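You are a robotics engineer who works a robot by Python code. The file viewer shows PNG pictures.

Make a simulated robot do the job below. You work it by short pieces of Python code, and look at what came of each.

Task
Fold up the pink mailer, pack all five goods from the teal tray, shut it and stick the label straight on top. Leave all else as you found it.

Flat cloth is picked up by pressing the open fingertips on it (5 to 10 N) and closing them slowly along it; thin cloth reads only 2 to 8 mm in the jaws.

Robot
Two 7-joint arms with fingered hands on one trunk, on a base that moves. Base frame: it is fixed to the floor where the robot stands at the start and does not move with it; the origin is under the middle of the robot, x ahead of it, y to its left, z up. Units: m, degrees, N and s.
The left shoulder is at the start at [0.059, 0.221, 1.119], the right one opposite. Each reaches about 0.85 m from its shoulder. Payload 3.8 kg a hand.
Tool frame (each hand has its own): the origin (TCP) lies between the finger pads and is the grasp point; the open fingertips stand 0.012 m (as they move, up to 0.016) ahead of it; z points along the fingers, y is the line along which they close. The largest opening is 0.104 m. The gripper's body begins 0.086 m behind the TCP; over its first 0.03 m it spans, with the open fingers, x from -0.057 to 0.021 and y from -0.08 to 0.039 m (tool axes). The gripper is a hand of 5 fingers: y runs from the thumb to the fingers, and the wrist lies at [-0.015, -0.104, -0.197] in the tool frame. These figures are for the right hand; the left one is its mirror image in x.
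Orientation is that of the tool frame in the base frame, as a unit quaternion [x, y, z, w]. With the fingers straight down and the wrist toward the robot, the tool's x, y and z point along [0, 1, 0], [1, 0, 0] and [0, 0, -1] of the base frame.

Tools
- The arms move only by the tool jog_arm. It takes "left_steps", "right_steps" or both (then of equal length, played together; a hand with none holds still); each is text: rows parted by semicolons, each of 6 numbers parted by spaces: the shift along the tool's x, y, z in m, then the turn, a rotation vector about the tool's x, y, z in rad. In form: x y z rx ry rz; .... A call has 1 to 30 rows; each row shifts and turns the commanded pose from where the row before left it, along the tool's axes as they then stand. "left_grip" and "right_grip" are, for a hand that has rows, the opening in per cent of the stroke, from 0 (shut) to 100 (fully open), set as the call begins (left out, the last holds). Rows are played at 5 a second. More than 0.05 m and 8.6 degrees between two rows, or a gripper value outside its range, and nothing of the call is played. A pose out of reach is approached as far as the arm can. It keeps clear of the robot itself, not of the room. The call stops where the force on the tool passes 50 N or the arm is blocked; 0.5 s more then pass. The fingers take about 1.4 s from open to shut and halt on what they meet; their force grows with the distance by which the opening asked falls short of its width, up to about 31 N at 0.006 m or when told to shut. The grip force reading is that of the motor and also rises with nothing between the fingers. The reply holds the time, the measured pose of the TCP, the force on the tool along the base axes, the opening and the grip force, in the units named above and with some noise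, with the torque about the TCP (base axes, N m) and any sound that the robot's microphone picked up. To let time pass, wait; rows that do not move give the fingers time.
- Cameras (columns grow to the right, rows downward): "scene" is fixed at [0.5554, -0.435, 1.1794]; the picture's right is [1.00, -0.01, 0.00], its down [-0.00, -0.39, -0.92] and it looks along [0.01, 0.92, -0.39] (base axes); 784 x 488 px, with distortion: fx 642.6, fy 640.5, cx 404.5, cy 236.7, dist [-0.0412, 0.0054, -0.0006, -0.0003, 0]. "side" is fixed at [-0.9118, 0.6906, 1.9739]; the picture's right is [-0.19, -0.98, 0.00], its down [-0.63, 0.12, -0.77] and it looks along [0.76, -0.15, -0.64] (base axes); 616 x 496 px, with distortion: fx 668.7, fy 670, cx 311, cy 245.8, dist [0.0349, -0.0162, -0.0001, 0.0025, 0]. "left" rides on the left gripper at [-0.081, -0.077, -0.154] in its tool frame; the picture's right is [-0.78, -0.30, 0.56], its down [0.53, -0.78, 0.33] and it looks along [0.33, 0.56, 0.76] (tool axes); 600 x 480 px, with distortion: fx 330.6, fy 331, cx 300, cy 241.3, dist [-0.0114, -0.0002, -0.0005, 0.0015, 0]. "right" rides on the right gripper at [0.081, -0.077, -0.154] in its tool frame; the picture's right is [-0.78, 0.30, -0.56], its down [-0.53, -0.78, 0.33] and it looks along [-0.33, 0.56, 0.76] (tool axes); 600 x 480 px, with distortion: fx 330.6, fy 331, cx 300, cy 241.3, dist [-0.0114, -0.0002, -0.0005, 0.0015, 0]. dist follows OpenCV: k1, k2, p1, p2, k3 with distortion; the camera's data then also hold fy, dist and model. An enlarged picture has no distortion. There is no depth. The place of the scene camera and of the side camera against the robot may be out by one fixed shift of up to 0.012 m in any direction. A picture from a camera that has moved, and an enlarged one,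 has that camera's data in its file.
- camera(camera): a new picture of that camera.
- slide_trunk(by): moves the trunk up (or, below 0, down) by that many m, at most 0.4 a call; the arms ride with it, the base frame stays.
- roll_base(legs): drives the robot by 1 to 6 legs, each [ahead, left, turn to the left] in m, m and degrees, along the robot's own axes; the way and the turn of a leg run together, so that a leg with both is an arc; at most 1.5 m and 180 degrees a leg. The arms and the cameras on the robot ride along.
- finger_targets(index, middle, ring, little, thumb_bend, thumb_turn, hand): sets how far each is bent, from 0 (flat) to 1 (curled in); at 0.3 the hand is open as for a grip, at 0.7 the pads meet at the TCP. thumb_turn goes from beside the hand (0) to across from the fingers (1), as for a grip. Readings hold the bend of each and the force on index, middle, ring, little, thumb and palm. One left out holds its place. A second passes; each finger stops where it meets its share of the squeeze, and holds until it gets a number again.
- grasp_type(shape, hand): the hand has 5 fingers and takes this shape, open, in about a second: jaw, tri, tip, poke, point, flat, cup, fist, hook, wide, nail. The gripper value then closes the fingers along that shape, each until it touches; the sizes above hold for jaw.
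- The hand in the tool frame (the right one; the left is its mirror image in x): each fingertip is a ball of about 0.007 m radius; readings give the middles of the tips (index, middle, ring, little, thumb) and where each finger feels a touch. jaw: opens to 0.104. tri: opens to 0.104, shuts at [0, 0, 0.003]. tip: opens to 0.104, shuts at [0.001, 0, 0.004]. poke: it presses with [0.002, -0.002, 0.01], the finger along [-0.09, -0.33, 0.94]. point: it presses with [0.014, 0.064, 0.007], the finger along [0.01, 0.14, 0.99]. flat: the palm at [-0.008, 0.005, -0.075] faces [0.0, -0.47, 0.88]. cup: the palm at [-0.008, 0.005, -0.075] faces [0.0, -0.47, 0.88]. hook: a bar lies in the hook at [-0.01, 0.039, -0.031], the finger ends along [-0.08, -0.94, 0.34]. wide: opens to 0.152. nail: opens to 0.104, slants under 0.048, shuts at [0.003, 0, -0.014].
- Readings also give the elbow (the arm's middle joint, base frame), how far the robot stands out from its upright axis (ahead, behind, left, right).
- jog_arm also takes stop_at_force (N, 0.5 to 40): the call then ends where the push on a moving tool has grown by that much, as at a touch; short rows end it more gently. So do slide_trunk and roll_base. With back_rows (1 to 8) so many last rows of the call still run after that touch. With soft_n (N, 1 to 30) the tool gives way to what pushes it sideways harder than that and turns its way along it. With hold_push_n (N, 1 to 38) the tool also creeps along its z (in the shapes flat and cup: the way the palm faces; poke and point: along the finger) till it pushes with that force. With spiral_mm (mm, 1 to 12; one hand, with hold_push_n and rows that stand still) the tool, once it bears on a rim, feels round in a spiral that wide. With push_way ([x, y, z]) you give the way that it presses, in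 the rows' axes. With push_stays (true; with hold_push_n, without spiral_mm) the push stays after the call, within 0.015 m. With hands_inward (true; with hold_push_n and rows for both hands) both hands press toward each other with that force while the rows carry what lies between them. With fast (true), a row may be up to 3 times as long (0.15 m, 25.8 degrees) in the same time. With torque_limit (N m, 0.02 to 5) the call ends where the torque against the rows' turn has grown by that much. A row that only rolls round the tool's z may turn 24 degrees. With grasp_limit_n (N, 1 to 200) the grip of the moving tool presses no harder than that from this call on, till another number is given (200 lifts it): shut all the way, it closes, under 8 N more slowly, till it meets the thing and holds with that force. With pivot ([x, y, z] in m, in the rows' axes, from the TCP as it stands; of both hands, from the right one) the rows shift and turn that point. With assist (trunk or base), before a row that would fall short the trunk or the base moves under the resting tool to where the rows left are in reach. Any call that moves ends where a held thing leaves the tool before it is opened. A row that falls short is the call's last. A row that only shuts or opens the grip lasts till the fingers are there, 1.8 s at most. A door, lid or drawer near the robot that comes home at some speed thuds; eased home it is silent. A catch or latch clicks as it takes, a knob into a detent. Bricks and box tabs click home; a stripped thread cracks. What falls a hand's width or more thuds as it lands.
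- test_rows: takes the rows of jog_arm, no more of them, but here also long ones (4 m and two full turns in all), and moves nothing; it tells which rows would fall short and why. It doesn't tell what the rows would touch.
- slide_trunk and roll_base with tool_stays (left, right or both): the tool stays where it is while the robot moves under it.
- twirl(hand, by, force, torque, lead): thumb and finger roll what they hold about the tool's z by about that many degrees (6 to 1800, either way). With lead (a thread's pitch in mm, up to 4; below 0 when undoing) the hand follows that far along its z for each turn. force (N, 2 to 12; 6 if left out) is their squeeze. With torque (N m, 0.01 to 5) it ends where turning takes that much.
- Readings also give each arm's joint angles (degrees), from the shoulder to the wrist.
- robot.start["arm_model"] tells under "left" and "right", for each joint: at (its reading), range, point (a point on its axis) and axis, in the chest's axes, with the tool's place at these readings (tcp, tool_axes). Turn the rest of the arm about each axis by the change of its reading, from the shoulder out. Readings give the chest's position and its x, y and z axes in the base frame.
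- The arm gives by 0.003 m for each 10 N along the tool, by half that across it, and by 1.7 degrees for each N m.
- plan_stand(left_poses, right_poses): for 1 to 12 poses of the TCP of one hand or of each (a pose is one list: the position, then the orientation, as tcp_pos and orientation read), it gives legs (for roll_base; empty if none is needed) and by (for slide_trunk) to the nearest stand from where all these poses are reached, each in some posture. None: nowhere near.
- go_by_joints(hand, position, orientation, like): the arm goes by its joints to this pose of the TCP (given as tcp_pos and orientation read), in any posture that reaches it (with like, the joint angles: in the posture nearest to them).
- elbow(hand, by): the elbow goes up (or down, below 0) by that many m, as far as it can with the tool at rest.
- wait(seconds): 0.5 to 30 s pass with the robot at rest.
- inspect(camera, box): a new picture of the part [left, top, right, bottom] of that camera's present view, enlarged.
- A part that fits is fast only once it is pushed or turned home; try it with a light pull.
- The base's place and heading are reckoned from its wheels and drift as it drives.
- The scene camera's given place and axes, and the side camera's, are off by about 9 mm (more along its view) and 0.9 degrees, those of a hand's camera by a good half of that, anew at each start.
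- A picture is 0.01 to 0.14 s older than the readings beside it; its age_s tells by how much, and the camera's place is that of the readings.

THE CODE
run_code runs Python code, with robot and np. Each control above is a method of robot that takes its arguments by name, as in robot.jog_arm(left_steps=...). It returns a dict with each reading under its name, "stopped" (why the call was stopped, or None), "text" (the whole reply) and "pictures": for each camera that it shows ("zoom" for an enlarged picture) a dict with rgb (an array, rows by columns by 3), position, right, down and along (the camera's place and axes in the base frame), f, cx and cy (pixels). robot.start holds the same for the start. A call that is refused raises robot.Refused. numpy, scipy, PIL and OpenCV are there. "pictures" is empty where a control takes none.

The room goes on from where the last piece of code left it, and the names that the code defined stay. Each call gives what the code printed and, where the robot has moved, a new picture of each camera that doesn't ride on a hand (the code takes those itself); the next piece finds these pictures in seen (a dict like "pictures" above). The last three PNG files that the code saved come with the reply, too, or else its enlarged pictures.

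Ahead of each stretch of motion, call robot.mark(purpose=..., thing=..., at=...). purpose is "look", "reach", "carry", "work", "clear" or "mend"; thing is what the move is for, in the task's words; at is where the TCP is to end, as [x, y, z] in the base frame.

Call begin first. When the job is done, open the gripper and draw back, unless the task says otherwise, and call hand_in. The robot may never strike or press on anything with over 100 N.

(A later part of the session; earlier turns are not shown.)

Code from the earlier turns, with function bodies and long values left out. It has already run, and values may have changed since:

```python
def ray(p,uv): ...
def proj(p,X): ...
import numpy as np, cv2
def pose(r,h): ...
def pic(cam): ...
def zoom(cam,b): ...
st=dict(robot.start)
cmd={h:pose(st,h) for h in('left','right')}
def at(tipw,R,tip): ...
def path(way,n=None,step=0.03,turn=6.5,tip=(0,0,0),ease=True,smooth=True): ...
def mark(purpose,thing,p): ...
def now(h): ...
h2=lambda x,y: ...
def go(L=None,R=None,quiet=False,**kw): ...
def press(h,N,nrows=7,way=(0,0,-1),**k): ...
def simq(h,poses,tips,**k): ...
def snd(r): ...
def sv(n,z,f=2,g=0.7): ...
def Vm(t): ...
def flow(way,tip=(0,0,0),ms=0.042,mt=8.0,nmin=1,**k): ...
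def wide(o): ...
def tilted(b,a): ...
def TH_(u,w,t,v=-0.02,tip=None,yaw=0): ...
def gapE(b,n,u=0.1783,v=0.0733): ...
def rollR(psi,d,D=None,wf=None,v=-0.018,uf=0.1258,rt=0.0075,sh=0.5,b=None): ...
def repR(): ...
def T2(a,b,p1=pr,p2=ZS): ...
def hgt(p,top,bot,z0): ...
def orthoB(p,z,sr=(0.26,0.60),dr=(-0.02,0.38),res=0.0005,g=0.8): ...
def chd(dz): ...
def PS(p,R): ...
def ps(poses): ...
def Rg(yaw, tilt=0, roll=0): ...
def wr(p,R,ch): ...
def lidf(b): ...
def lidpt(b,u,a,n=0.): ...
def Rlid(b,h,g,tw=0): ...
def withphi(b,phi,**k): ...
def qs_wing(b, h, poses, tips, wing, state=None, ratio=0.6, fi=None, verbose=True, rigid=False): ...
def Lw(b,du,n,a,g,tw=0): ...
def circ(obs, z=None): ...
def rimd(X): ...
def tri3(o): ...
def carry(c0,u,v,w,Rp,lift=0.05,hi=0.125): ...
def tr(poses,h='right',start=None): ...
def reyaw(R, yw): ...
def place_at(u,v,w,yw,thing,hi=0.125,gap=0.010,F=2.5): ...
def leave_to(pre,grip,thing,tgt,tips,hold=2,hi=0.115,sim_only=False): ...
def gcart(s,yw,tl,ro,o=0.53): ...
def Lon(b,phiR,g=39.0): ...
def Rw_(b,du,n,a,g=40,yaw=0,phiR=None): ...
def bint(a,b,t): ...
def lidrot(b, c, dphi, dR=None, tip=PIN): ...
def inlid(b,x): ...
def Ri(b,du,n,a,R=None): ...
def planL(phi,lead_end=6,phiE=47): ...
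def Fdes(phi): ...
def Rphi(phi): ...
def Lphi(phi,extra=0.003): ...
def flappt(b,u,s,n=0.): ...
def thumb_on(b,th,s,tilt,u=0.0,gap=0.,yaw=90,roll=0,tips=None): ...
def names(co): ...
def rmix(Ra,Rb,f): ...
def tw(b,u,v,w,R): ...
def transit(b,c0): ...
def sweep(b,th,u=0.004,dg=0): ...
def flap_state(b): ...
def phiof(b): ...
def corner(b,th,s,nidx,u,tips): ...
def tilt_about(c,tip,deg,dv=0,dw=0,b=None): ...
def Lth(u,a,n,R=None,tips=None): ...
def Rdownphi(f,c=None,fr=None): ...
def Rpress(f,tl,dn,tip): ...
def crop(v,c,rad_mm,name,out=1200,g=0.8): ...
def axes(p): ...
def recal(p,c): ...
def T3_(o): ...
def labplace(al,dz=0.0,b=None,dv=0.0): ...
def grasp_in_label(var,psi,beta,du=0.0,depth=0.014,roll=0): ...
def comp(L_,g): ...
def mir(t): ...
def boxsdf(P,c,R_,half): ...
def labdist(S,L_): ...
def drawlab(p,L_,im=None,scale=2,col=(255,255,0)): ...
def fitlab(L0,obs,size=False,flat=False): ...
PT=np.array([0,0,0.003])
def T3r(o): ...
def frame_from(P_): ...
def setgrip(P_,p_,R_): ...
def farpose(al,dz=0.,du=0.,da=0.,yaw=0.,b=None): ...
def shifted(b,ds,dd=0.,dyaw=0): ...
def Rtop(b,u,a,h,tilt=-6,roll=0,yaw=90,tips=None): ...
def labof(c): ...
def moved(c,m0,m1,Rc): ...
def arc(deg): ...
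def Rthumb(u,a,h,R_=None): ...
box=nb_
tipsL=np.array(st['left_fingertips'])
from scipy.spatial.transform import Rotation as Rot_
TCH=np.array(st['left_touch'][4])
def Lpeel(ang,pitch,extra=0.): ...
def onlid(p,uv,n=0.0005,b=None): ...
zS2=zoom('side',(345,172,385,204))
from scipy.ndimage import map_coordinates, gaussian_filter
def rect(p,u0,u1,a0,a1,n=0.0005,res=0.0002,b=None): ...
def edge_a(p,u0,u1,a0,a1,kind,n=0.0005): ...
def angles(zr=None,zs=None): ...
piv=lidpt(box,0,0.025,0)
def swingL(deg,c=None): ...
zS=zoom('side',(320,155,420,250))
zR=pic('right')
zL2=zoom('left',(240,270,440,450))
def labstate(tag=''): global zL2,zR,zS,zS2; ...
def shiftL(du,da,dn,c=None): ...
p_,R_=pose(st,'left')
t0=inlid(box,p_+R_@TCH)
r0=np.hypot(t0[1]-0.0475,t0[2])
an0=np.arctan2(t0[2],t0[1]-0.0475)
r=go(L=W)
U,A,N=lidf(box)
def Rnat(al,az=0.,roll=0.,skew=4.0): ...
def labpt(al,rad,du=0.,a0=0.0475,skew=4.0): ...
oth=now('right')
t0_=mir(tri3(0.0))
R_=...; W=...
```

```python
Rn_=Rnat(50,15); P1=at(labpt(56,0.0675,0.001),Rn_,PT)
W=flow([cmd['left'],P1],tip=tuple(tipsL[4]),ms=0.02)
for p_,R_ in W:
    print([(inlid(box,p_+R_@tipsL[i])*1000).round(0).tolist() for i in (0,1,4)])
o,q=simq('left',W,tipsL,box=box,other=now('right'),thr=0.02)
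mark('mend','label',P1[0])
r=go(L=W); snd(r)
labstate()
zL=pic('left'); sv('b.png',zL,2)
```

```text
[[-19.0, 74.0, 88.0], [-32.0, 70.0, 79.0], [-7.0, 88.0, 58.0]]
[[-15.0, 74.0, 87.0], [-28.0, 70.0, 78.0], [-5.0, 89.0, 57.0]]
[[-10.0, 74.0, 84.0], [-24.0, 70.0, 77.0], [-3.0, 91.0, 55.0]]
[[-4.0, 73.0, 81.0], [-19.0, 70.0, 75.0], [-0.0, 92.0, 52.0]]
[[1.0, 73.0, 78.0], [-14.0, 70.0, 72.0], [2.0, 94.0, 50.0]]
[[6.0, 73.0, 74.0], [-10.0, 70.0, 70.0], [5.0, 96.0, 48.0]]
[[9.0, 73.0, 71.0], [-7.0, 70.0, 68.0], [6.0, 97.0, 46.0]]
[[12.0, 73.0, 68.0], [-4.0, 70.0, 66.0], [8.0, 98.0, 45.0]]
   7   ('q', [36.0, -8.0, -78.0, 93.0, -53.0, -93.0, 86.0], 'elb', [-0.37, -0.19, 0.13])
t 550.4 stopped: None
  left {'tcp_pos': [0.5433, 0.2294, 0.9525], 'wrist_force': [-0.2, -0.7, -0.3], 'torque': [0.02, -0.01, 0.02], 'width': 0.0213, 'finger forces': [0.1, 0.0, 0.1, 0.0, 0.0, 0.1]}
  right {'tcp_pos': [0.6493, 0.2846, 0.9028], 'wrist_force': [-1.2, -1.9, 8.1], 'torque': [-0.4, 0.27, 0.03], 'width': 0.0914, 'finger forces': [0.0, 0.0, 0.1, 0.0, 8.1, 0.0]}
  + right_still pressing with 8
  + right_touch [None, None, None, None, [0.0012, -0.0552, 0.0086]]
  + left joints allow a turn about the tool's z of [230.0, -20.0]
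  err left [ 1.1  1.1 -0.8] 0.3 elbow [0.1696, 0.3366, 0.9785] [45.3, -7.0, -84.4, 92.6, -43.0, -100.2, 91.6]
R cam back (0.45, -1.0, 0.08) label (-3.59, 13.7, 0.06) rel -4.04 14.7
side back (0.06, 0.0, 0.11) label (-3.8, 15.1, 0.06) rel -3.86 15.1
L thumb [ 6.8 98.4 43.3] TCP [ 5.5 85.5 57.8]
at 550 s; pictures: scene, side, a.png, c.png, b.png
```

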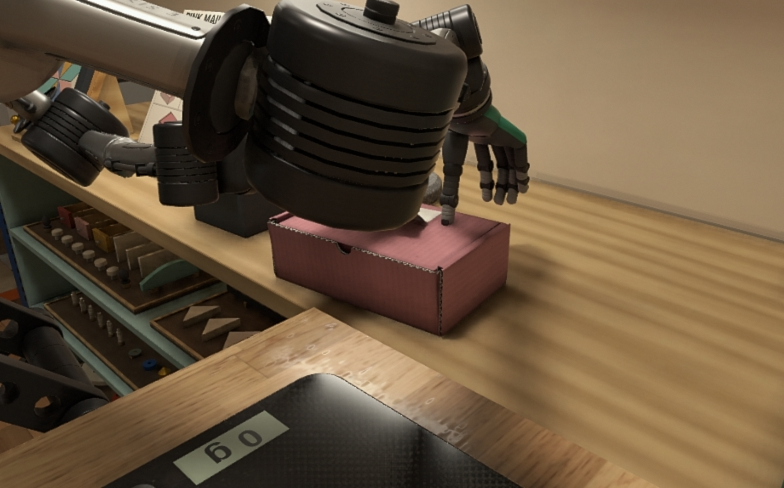

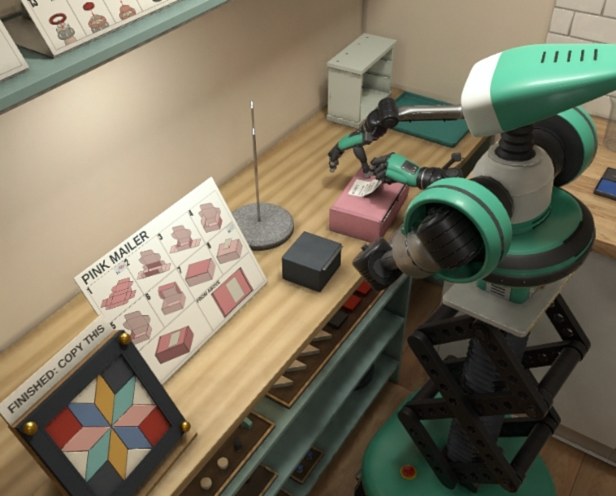

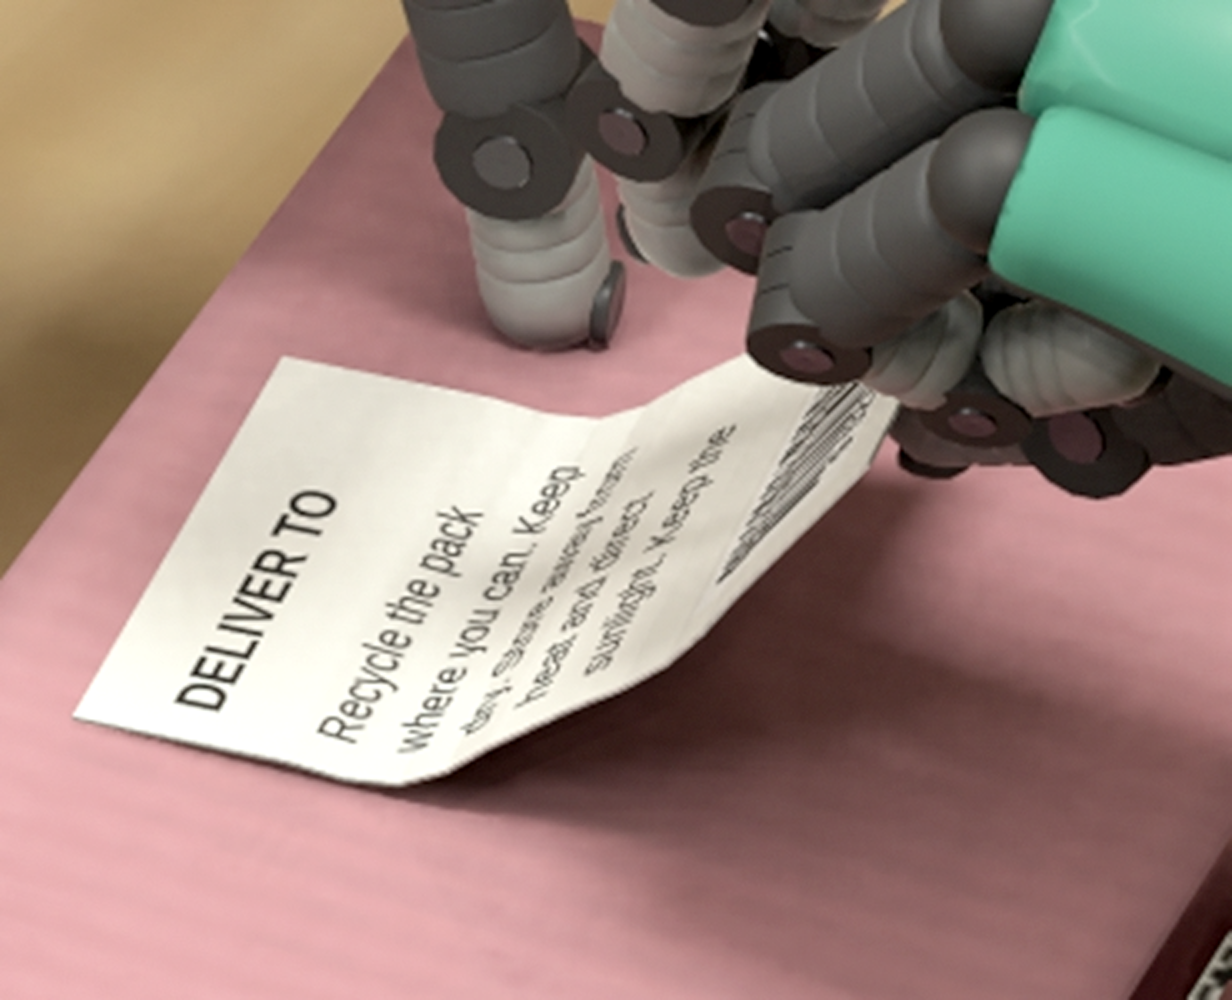

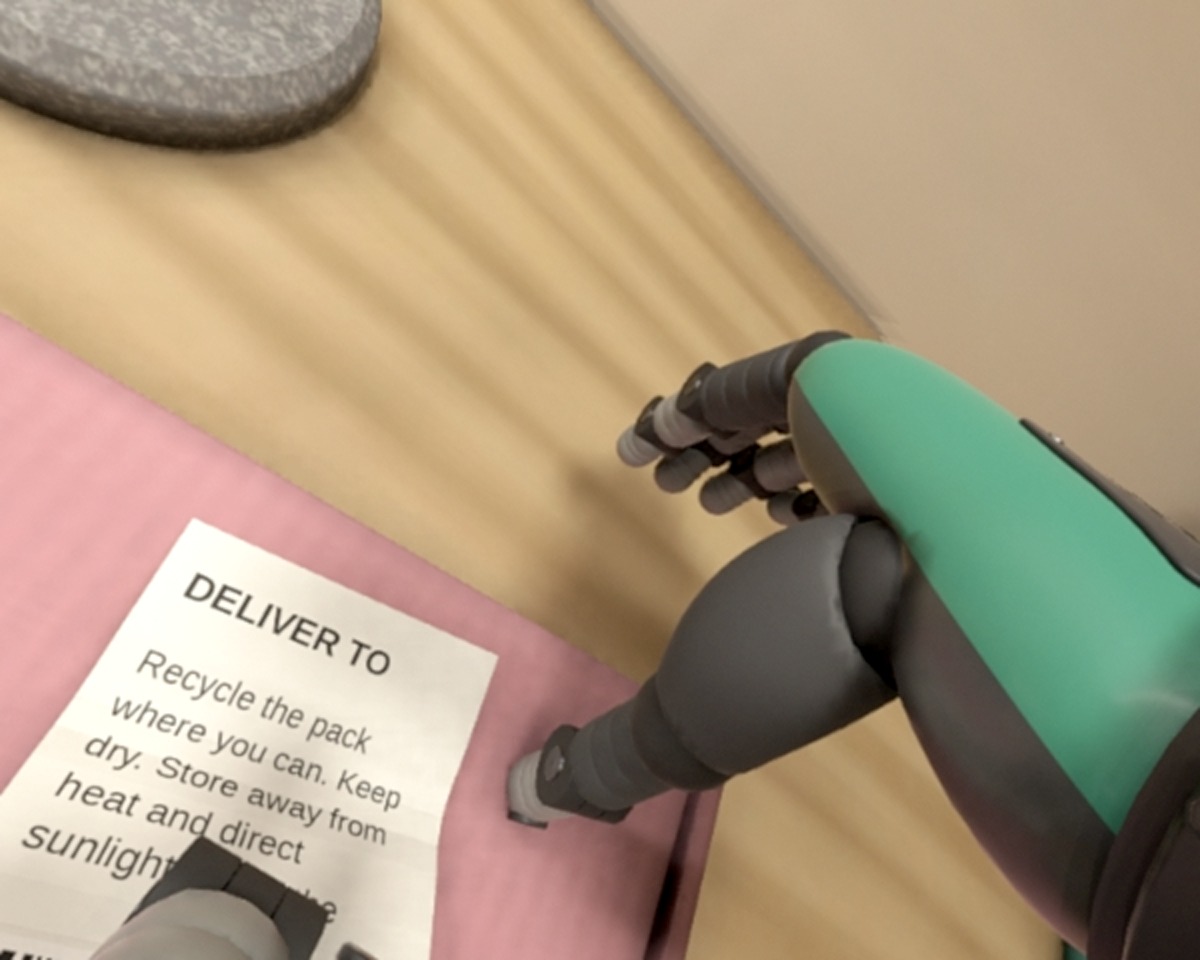

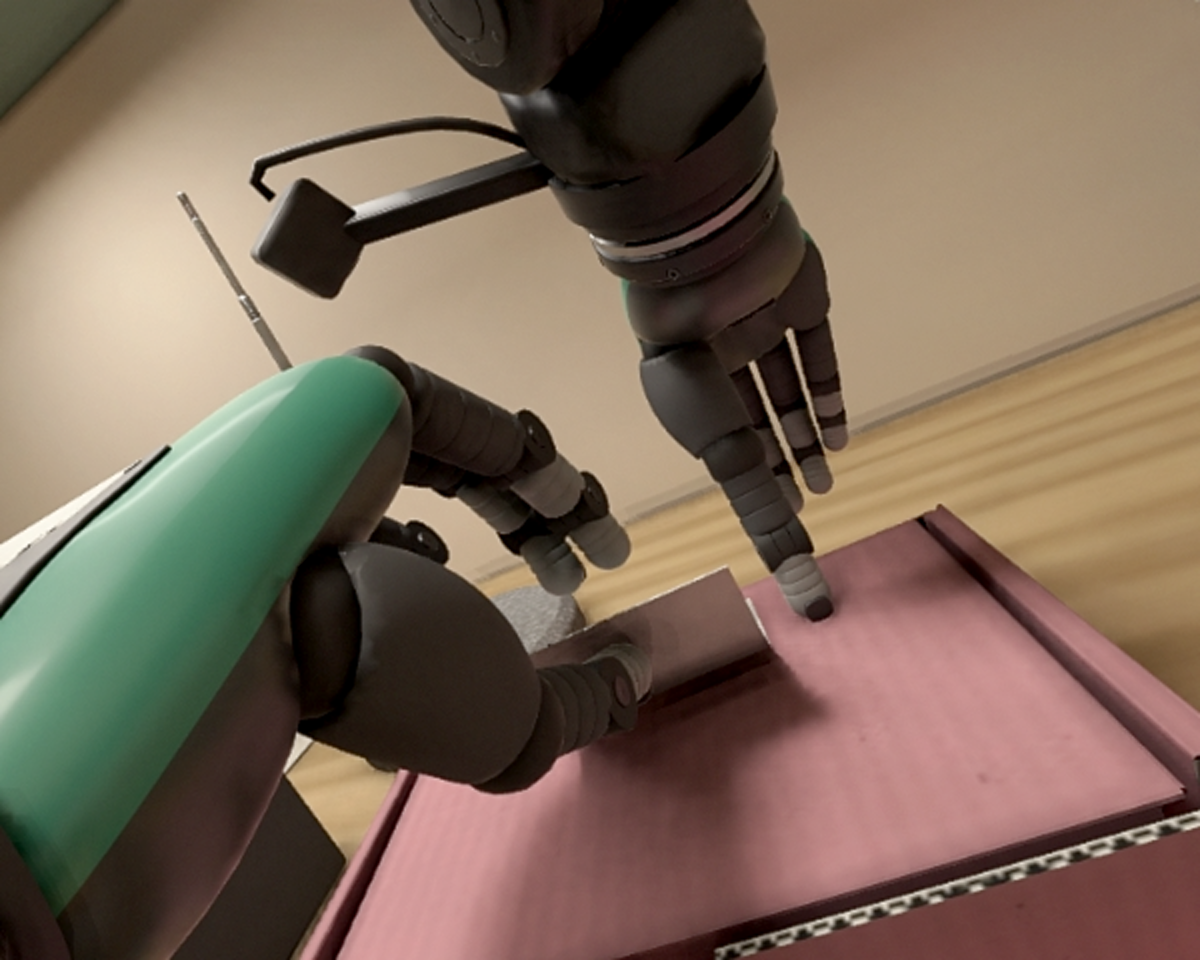

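```python
mark('mend','label',cmd['left'][0])
r=press('right',12,nrows=3,push_stays=True,quiet=True); print(st['right_wrist_force'])
r=go(L=[cmd['left']]*3,left_grip=0,grasp_limit_n=12); snd(r)
labstate()
zL=pic('left'); sv('b.png',zL,2)
```

```text
[0.2, 0.0, 11.6]
t 553.3 stopped: None
  left {'tcp_pos': [0.5434, 0.2272, 0.953], 'wrist_force': [0.3, 0.6, 0.3], 'torque': [0.01, 0.0, 0.0], 'width': 0.0001, 'finger forces': [6.0, 4.7, 0.0, 0.0, 9.9, 0.0]}
  right {'tcp_pos': [0.6491, 0.2849, 0.9024], 'wrist_force': [-0.5, -0.6, 10.9], 'torque': [-0.48, 0.41, 0.0], 'width': 0.0913, 'finger forces': [0.0, 0.0, 0.0, 0.1, 11.1, 0.0]}
  + left_mean force [0.06, 0.06, 0.06]
  + left_touch [[-0.0088, -0.0023, 0.0034], [0.0095, 0.0015, 0.004], None, None, [-0.0007, -0.0008, 0.0032]]
  + right_mean force [-0.3, -0.56, 11.34]
  + right_still pressing with 12
  + right_touch [None, None, None, None, [0.0008, -0.0577, 0.0087]]
  + left joints allow a turn about the tool's z of [230.0, -20.0]
  err left [ 1.2 -1.1 -0.3] 0.3 elbow [0.1678, 0.3349, 0.9773] [45.3, -7.1, -84.4, 92.6, -43.0, -100.2, 91.6]
R cam back (0.41, -2.3, 0.12) label (-5.42, 9.8, 2.35) rel -5.83 12.1
side back (0.07, 0.0, 0.1) label (-7.41, 10.6, 1.93) rel -7.48 10.6
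L thumb [ 7.9 89.8 52.5] TCP [ 6.8 87.2 58.4]
at 553 s; pictures: scene, side, a.png, c.png, b.png
```

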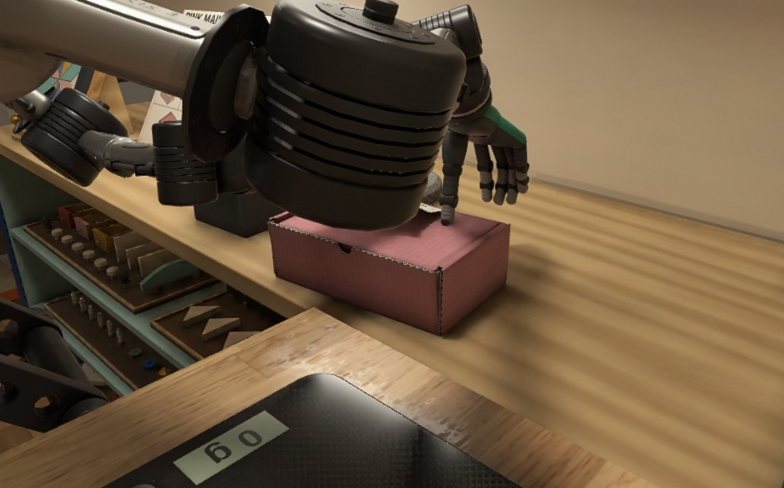

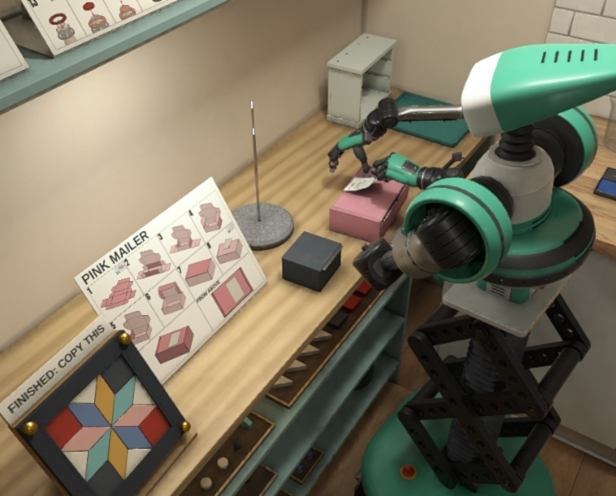

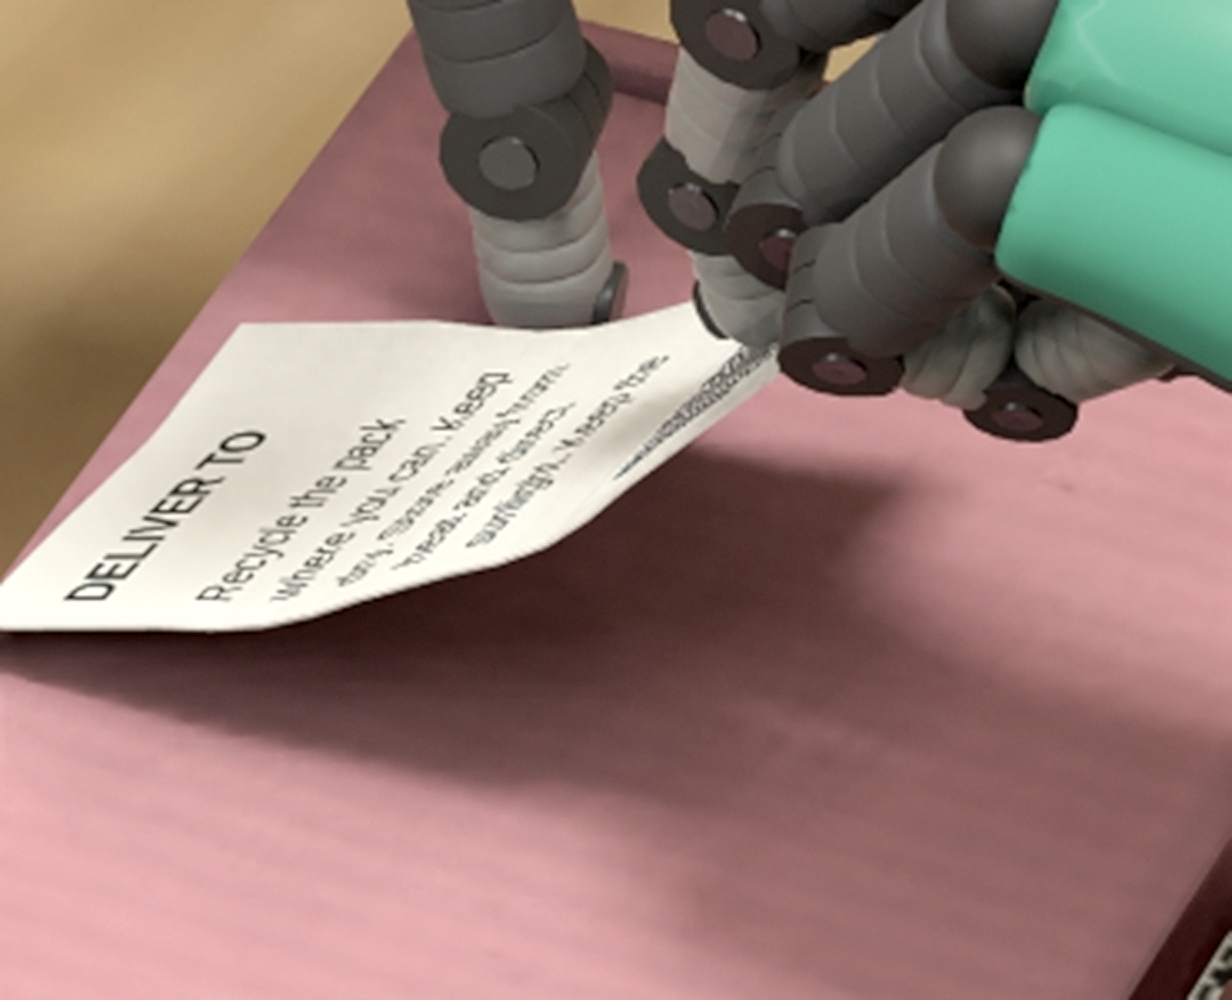

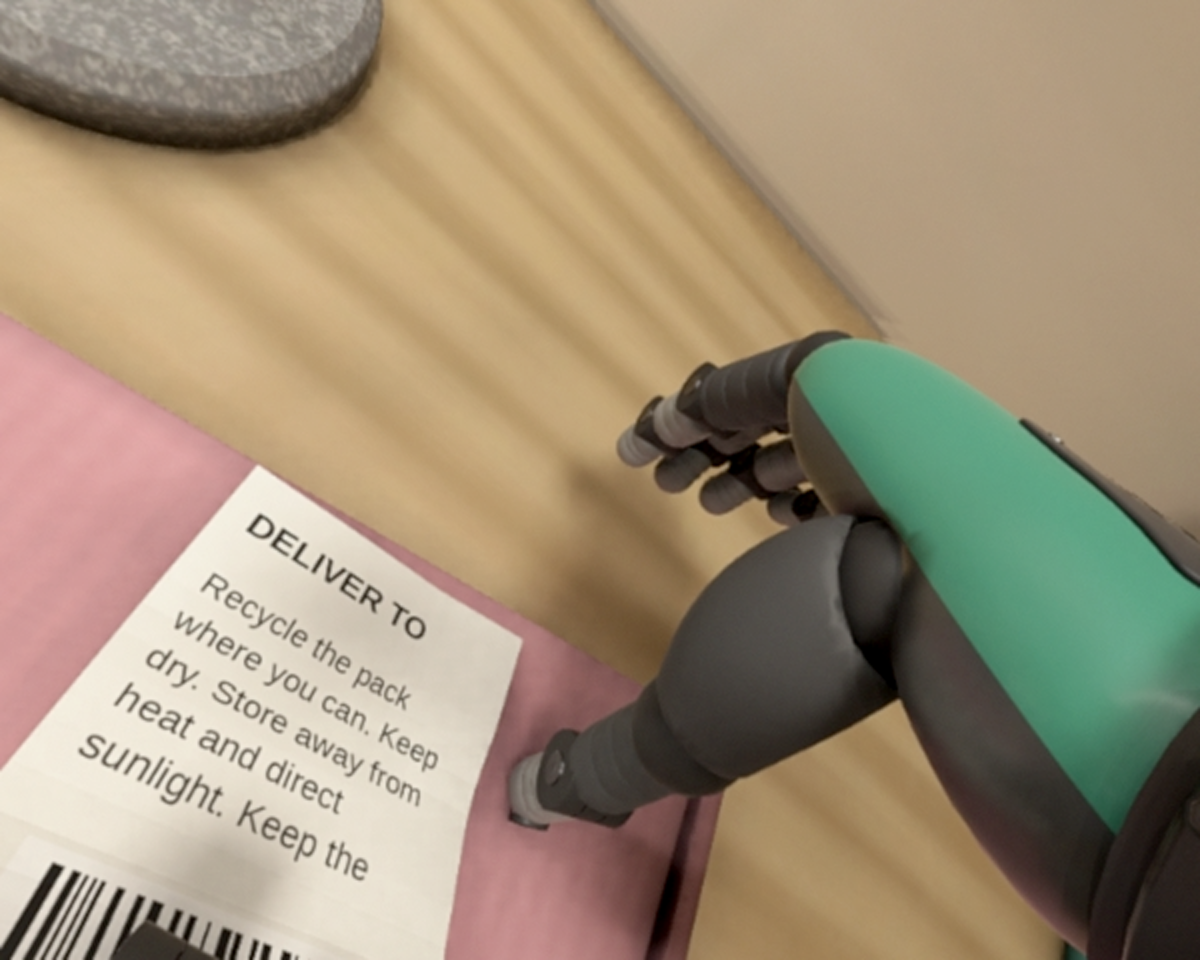

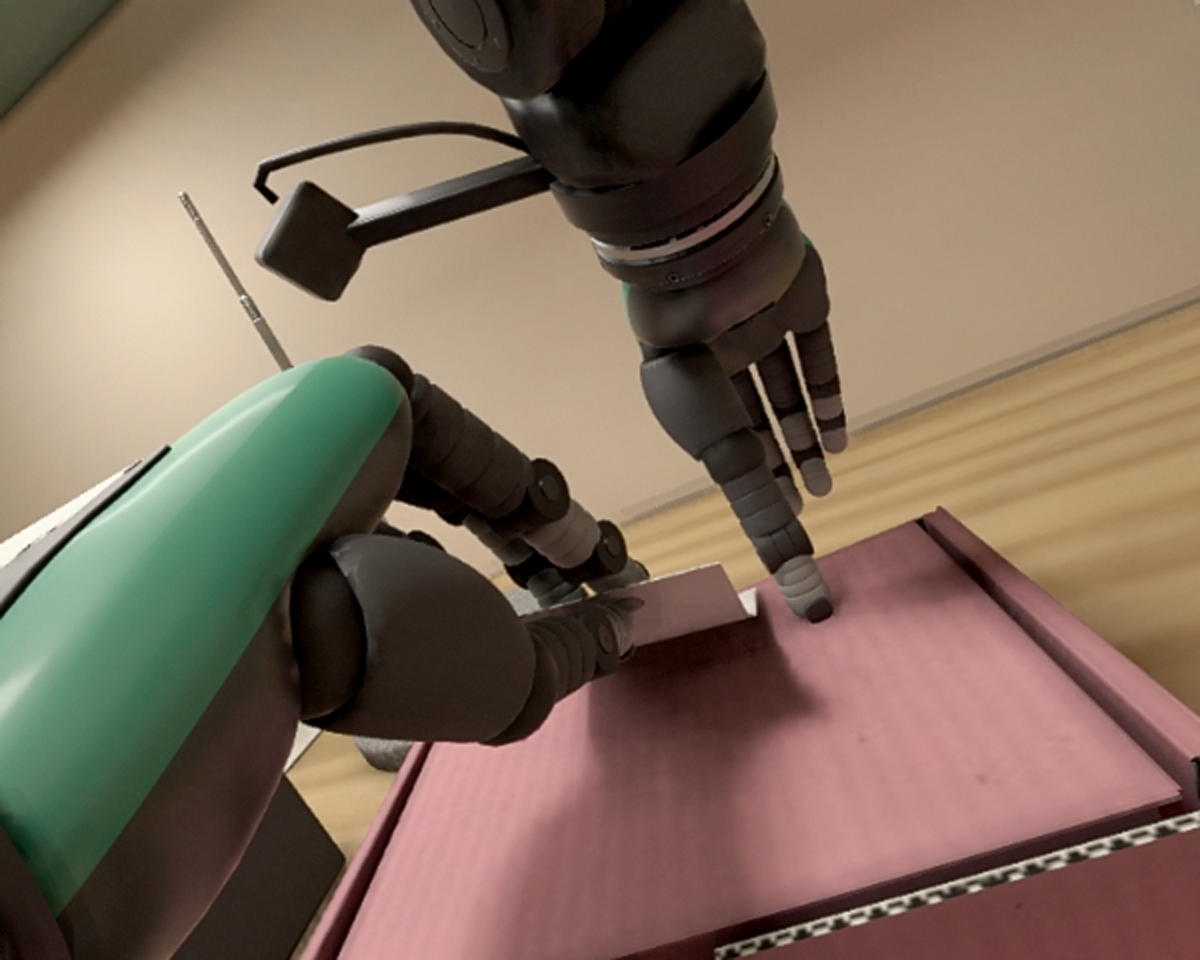

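```python
zS2=zoom('side',(335,165,390,209)); sv('a.png',zS2,2)
zC2=zoom('scene',(360,185,480,245)); sv('b.png',zC2,1)
zL2=zoom('left',(240,255,420,365)); sv('c.png',zL2,2,0.6)
```

```text
at 553 s; pictures: a.png, b.png, c.png
```

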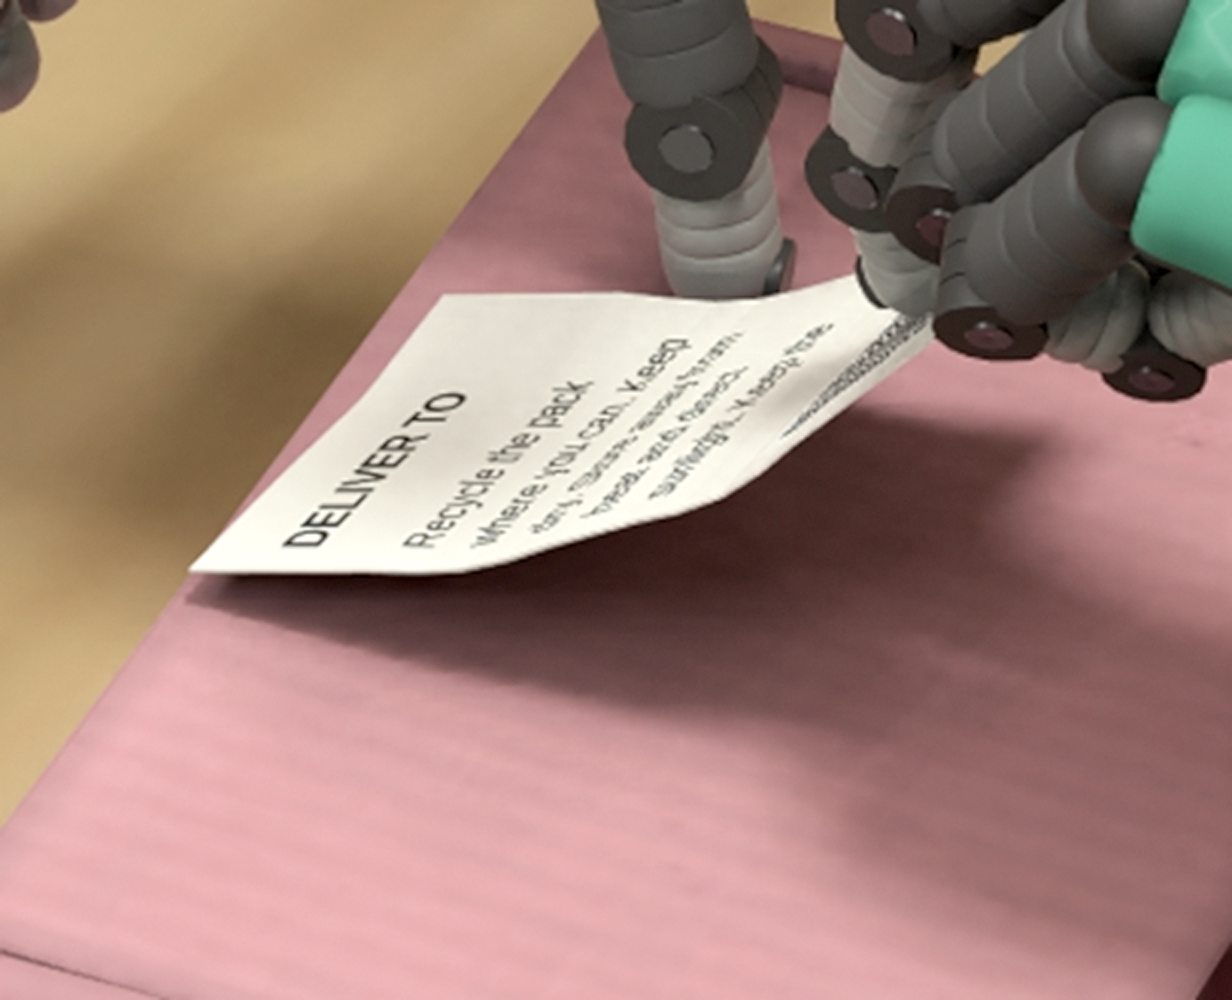

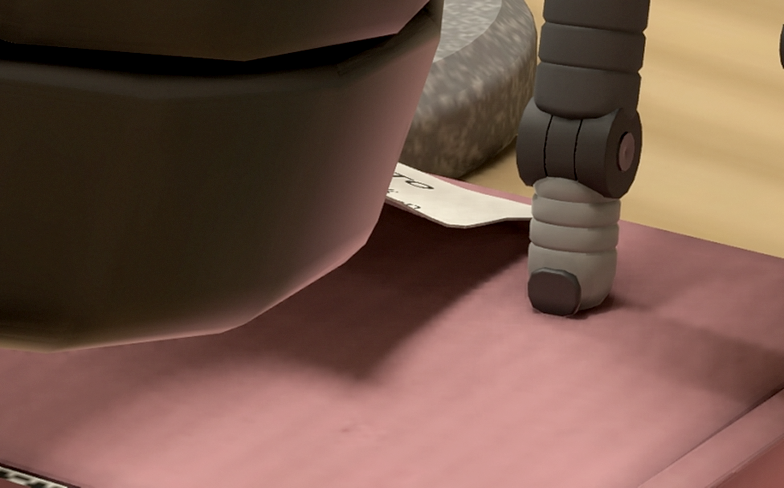

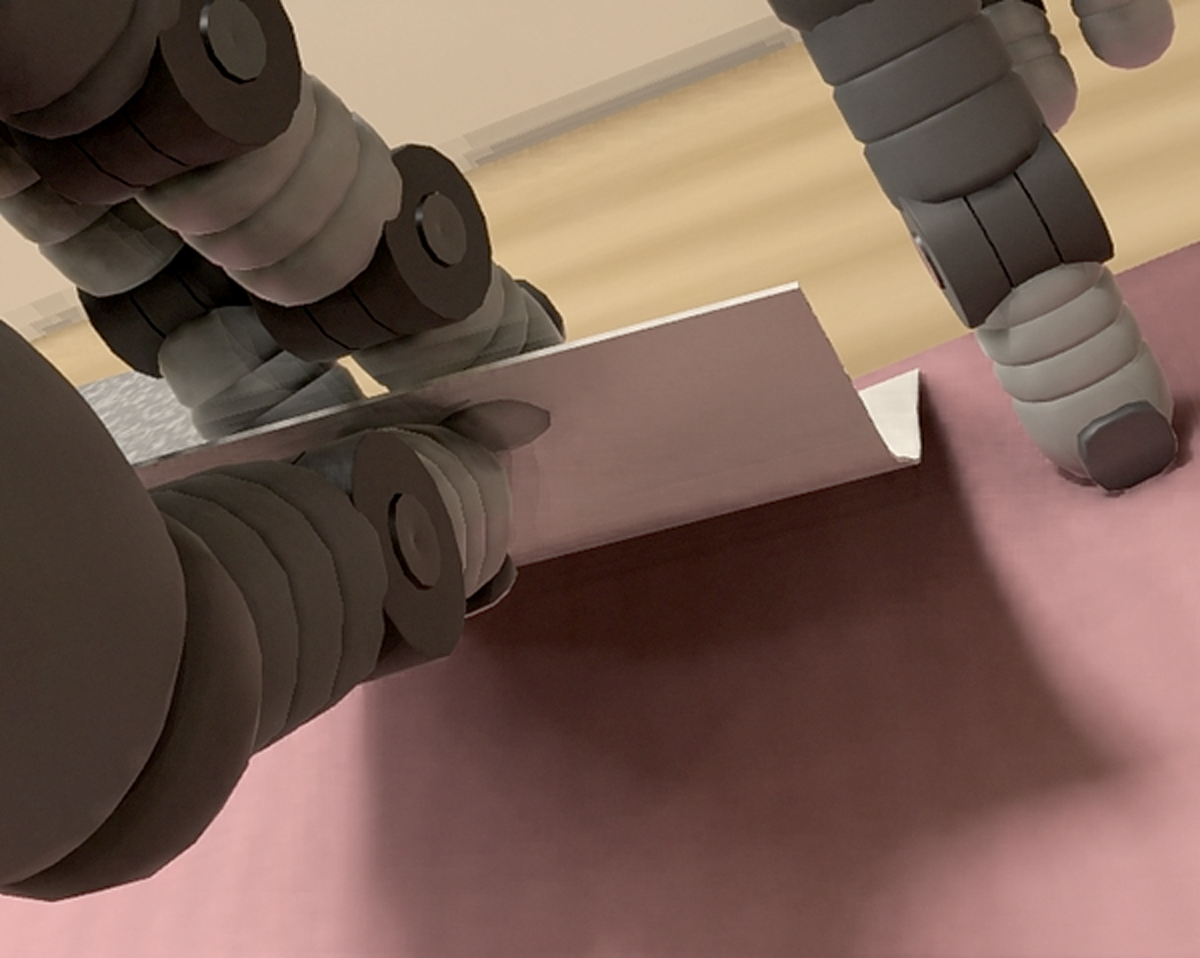

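```python
zR2=zoom('right',(80,215,290,385)); sv('a.png',zR2,2)
for nm,o in (('far R',[(zS2,h2(442,295)),(zR,h2(522,640)),(zL2,h2(919,370))]),('far L',[(zS2,h2(190,571)),(zR,h2(258,465))]),('kinkR',[(zC2,(455,226)),(zL2,h2(920,461))])):
    X,e=T3r(o); print(nm,(inlid(box,X)*1000).round(1),e)
def epi(p,uv,p2,poly):
    # 3-D point on ray of (p,uv) whose projection in p2 lies on polyline poly
    o=np.array(p['position']); v=ray(p,np.atleast_2d(np.array(uv,float)))[0]; t0=((lidpt(box,0,0.05,0.02)-o)@v)/(v@v)
    ts=t0+np.linspace(-0.12,0.12,2400)/np.linalg.norm(v); X=o+ts[:,None]*v; q=np.array(proj(p2,X)).reshape(-1,2)
    P=np.array(poly,float); d=np.full(len(q),1e9)
    for a,b in zip(P[:-1],P[1:]):
        s=np.clip((q-a)@(b-a)/((b-a)@(b-a)),0,1); d=np.minimum(d,np.linalg.norm(q-a-s[:,None]*(b-a),axis=1))
    i=d.argmin(); return (inlid(box,X[i])*1000).round(1),round(d[i],2)
LeftR=[h2(258,465),h2(140,605),h2(0,770)]
for uv in ((190,571),(330,573),(410,574),(465,571),(590,535),(685,512),(725,497),(820,435),(930,345)): print('left edge',uv,epi(zS2,h2(*uv),zR,LeftR))
RightR=[h2(522,640),h2(500,725),h2(473,800),h2(458,870),h2(446,958)]
for uv in ((442,295),(530,293),(615,292),(680,297),(740,300),(780,294),(855,277)): print('right edge',uv,epi(zS2,h2(*uv),zR,RightR))
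```

```text
far R [42.1  4.7 -0.6] [1.4, 1.9, 0.9]
far L [-33.9   1.2   4.9] [1.5, 1.5]
kinkR [41.3 44.3 13. ] [0.5, 0.6]
left edge (190, 571) (array([-34.3,   2.8,   4.9]), np.float64(0.06))
left edge (330, 573) (array([-34.9,  21.1,  11.5]), np.float64(0.08))
left edge (410, 574) (array([-35.1,  31.5,  15.3]), np.float64(0.07))
left edge (465, 571) (array([-35.3,  38.5,  18.4]), np.float64(0.08))
left edge (590, 535) (array([-35.4,  53.8,  29.3]), np.float64(0.1))
left edge (685, 512) (array([-33.5,  64.7,  35.4]), np.float64(12.98))
left edge (725, 497) (array([-92.7,  87.2,  83.7]), np.float64(2.45))
left edge (820, 435) (array([-79.6,  93.7,  86.5]), np.float64(4.33))
left edge (930, 345) (array([-62.5, 100.4,  90.9]), np.float64(7.6))
right edge (442, 295) (array([40.2,  6.8,  1.5]), np.float64(0.02))
right edge (530, 293) (array([40.3, 18.4,  5.8]), np.float64(0.05))
right edge (615, 292) (array([40. , 29.6, 10. ]), np.float64(0.03))
right edge (680, 297) (array([39.4, 38.4, 12.7]), np.float64(0.03))
right edge (740, 300) (array([39.7, 46.1, 14.7]), np.float64(0.02))
right edge (780, 294) (array([39.7, 51.2, 17.4]), np.float64(0.03))
right edge (855, 277) (array([40.1, 60.4, 22.9]), np.float64(0.03))
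at 553 s; pictures: a.png
```

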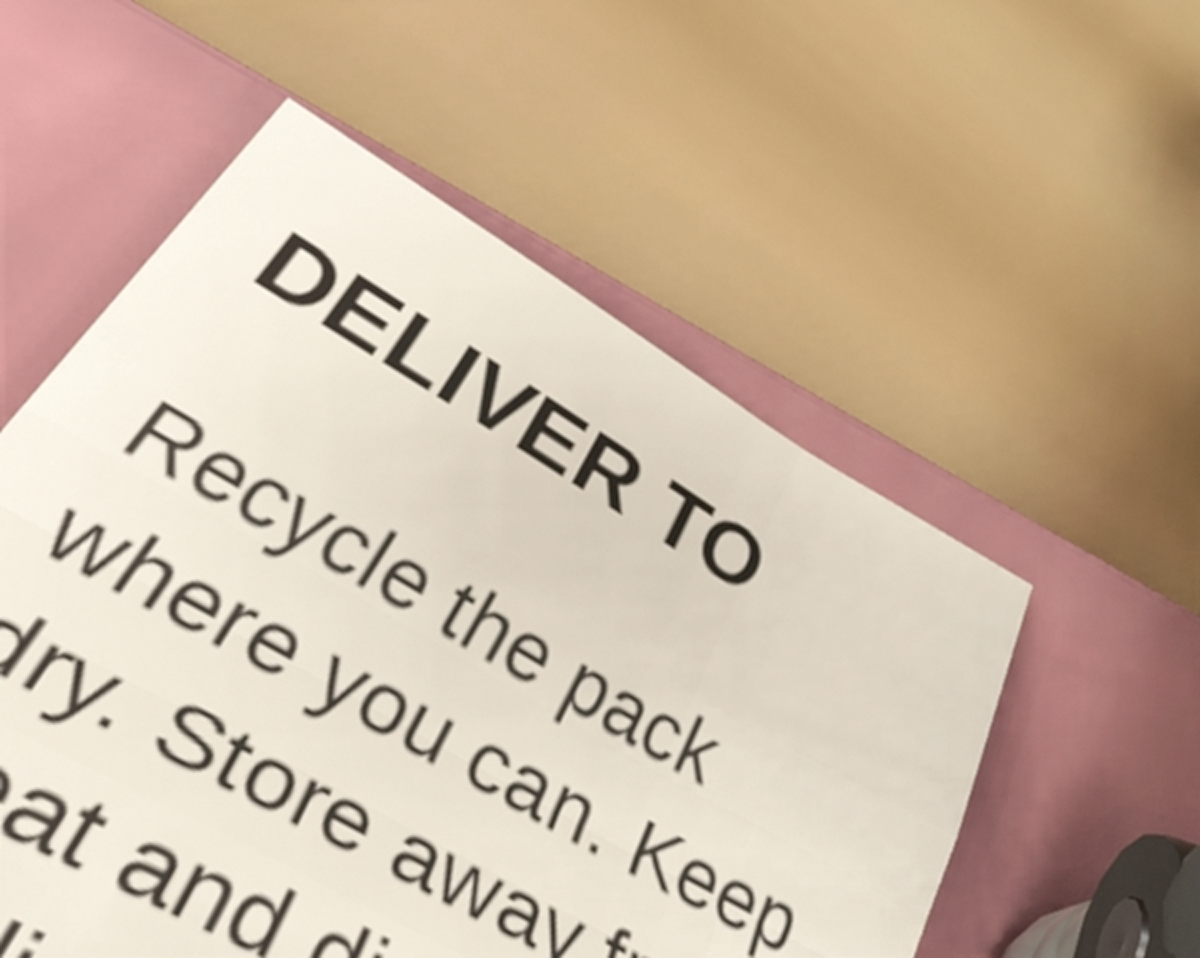

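```python
U,A,N=lidf(box)
def Qw(w):
    w=np.array(w,float); w=(w[0]*U+w[1]*A+w[2]*N); w/=np.linalg.norm(w); ax=np.cross(w,U); return Rot_.from_rotvec(ax/np.linalg.norm(ax)*np.arcsin(np.linalg.norm(ax))).as_matrix()
p_,R_=cmd['left']; pin0=p_+R_@PT; pm,Rm_=pose(st,'left'); print(inlid(box,pin0)*1000, inlid(box,pm+Rm_@PT)*1000)
R1=Qw((75,4.6,-5.2))@R_
P2=at(lidpt(box,0.005,0.0935,0.0555),R1,PT)
mid=((p_+P2[0])/2+N*0.004,rmix(R_,R1,0.6))
W=path([cmd['left'],mid,P2],n=5)+[P2]
print(tr(W,'left')); o,q=simq('left',W,t0_,box=box,other=now('right'),thr=0.02)
mark('mend','label',P2[0])
r=go(L=W); snd(r)
def labstate():
    global zS,zR,zL2,zS2,zR2
    zS=zoom('side',(320,155,420,250)); zS2=zoom('side',(340,168,395,212)); sv('a.png',zS2,2)
    zR=pic('right'); sv('c.png',zR,2); zL2=zoom('left',(240,255,420,385)); sv('b.png',zL2,2,0.6)
    try: angles(zR,zS)
    except Exception as e: print(e)
    p_,R_=pose(st,'left'); print('L thumb',(inlid(box,p_+R_@np.array(st['left_fingertips'][4]))*1000).round(1),'pinch',(inlid(box,p_+R_@PT)*1000).round(1))
labstate()
```

```text
[ 5.8306 85.0838 56.46  ] [ 7.4585 85.3001 56.1959]
OK
   5   ('q', [44.0, -9.0, -85.0, 91.0, -46.0, -103.0, 96.0], 'elb', [-0.36, -0.16, 0.15])
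t 554.8 stopped: None
  left {'tcp_pos': [0.5368, 0.2219, 0.9517], 'wrist_force': [0.1, 0.2, -0.6], 'torque': [-0.02, -0.02, 0.01], 'width': 0.0001, 'finger forces': [6.1, 4.9, 0.0, 0.0, 9.9, 0.0]}
  right {'tcp_pos': [0.6492, 0.2848, 0.9024], 'wrist_force': [0.0, -0.4, 10.1], 'torque': [-0.51, 0.39, -0.05], 'width': 0.0913, 'finger forces': [0.0, 0.0, 0.0, 0.1, 11.2, 0.0]}
  + left_touch [[-0.0093, -0.0018, 0.0038], [0.0101, 0.0016, 0.0031], None, None, [0.0, 0.0001, 0.0028]]
  + right_still pressing with 12
  + right_touch [None, None, None, None, [0.001, -0.0574, 0.0089]]
  + left joints allow a turn about the tool's z of [240.0, -10.0]
  err left [ 0.2 -0.1 -0.1] 0.2 elbow [0.1661, 0.3217, 0.9747] [43.4, -8.8, -84.6, 91.0, -46.0, -102.5, 96.0]
R cam back (0.39, -2.3, 0.1) label (0.45, 9.7, 0.1) rel 0.06 12.0
side back (0.07, 0.0, 0.12) label (0.79, 12.3, 0.08) rel 0.72 12.3
L thumb [ 4.9 97.3 51.1] pinch [ 5.2 93.5 55.4]
at 555 s; pictures: scene, side, a.png, c.png, b.png
```

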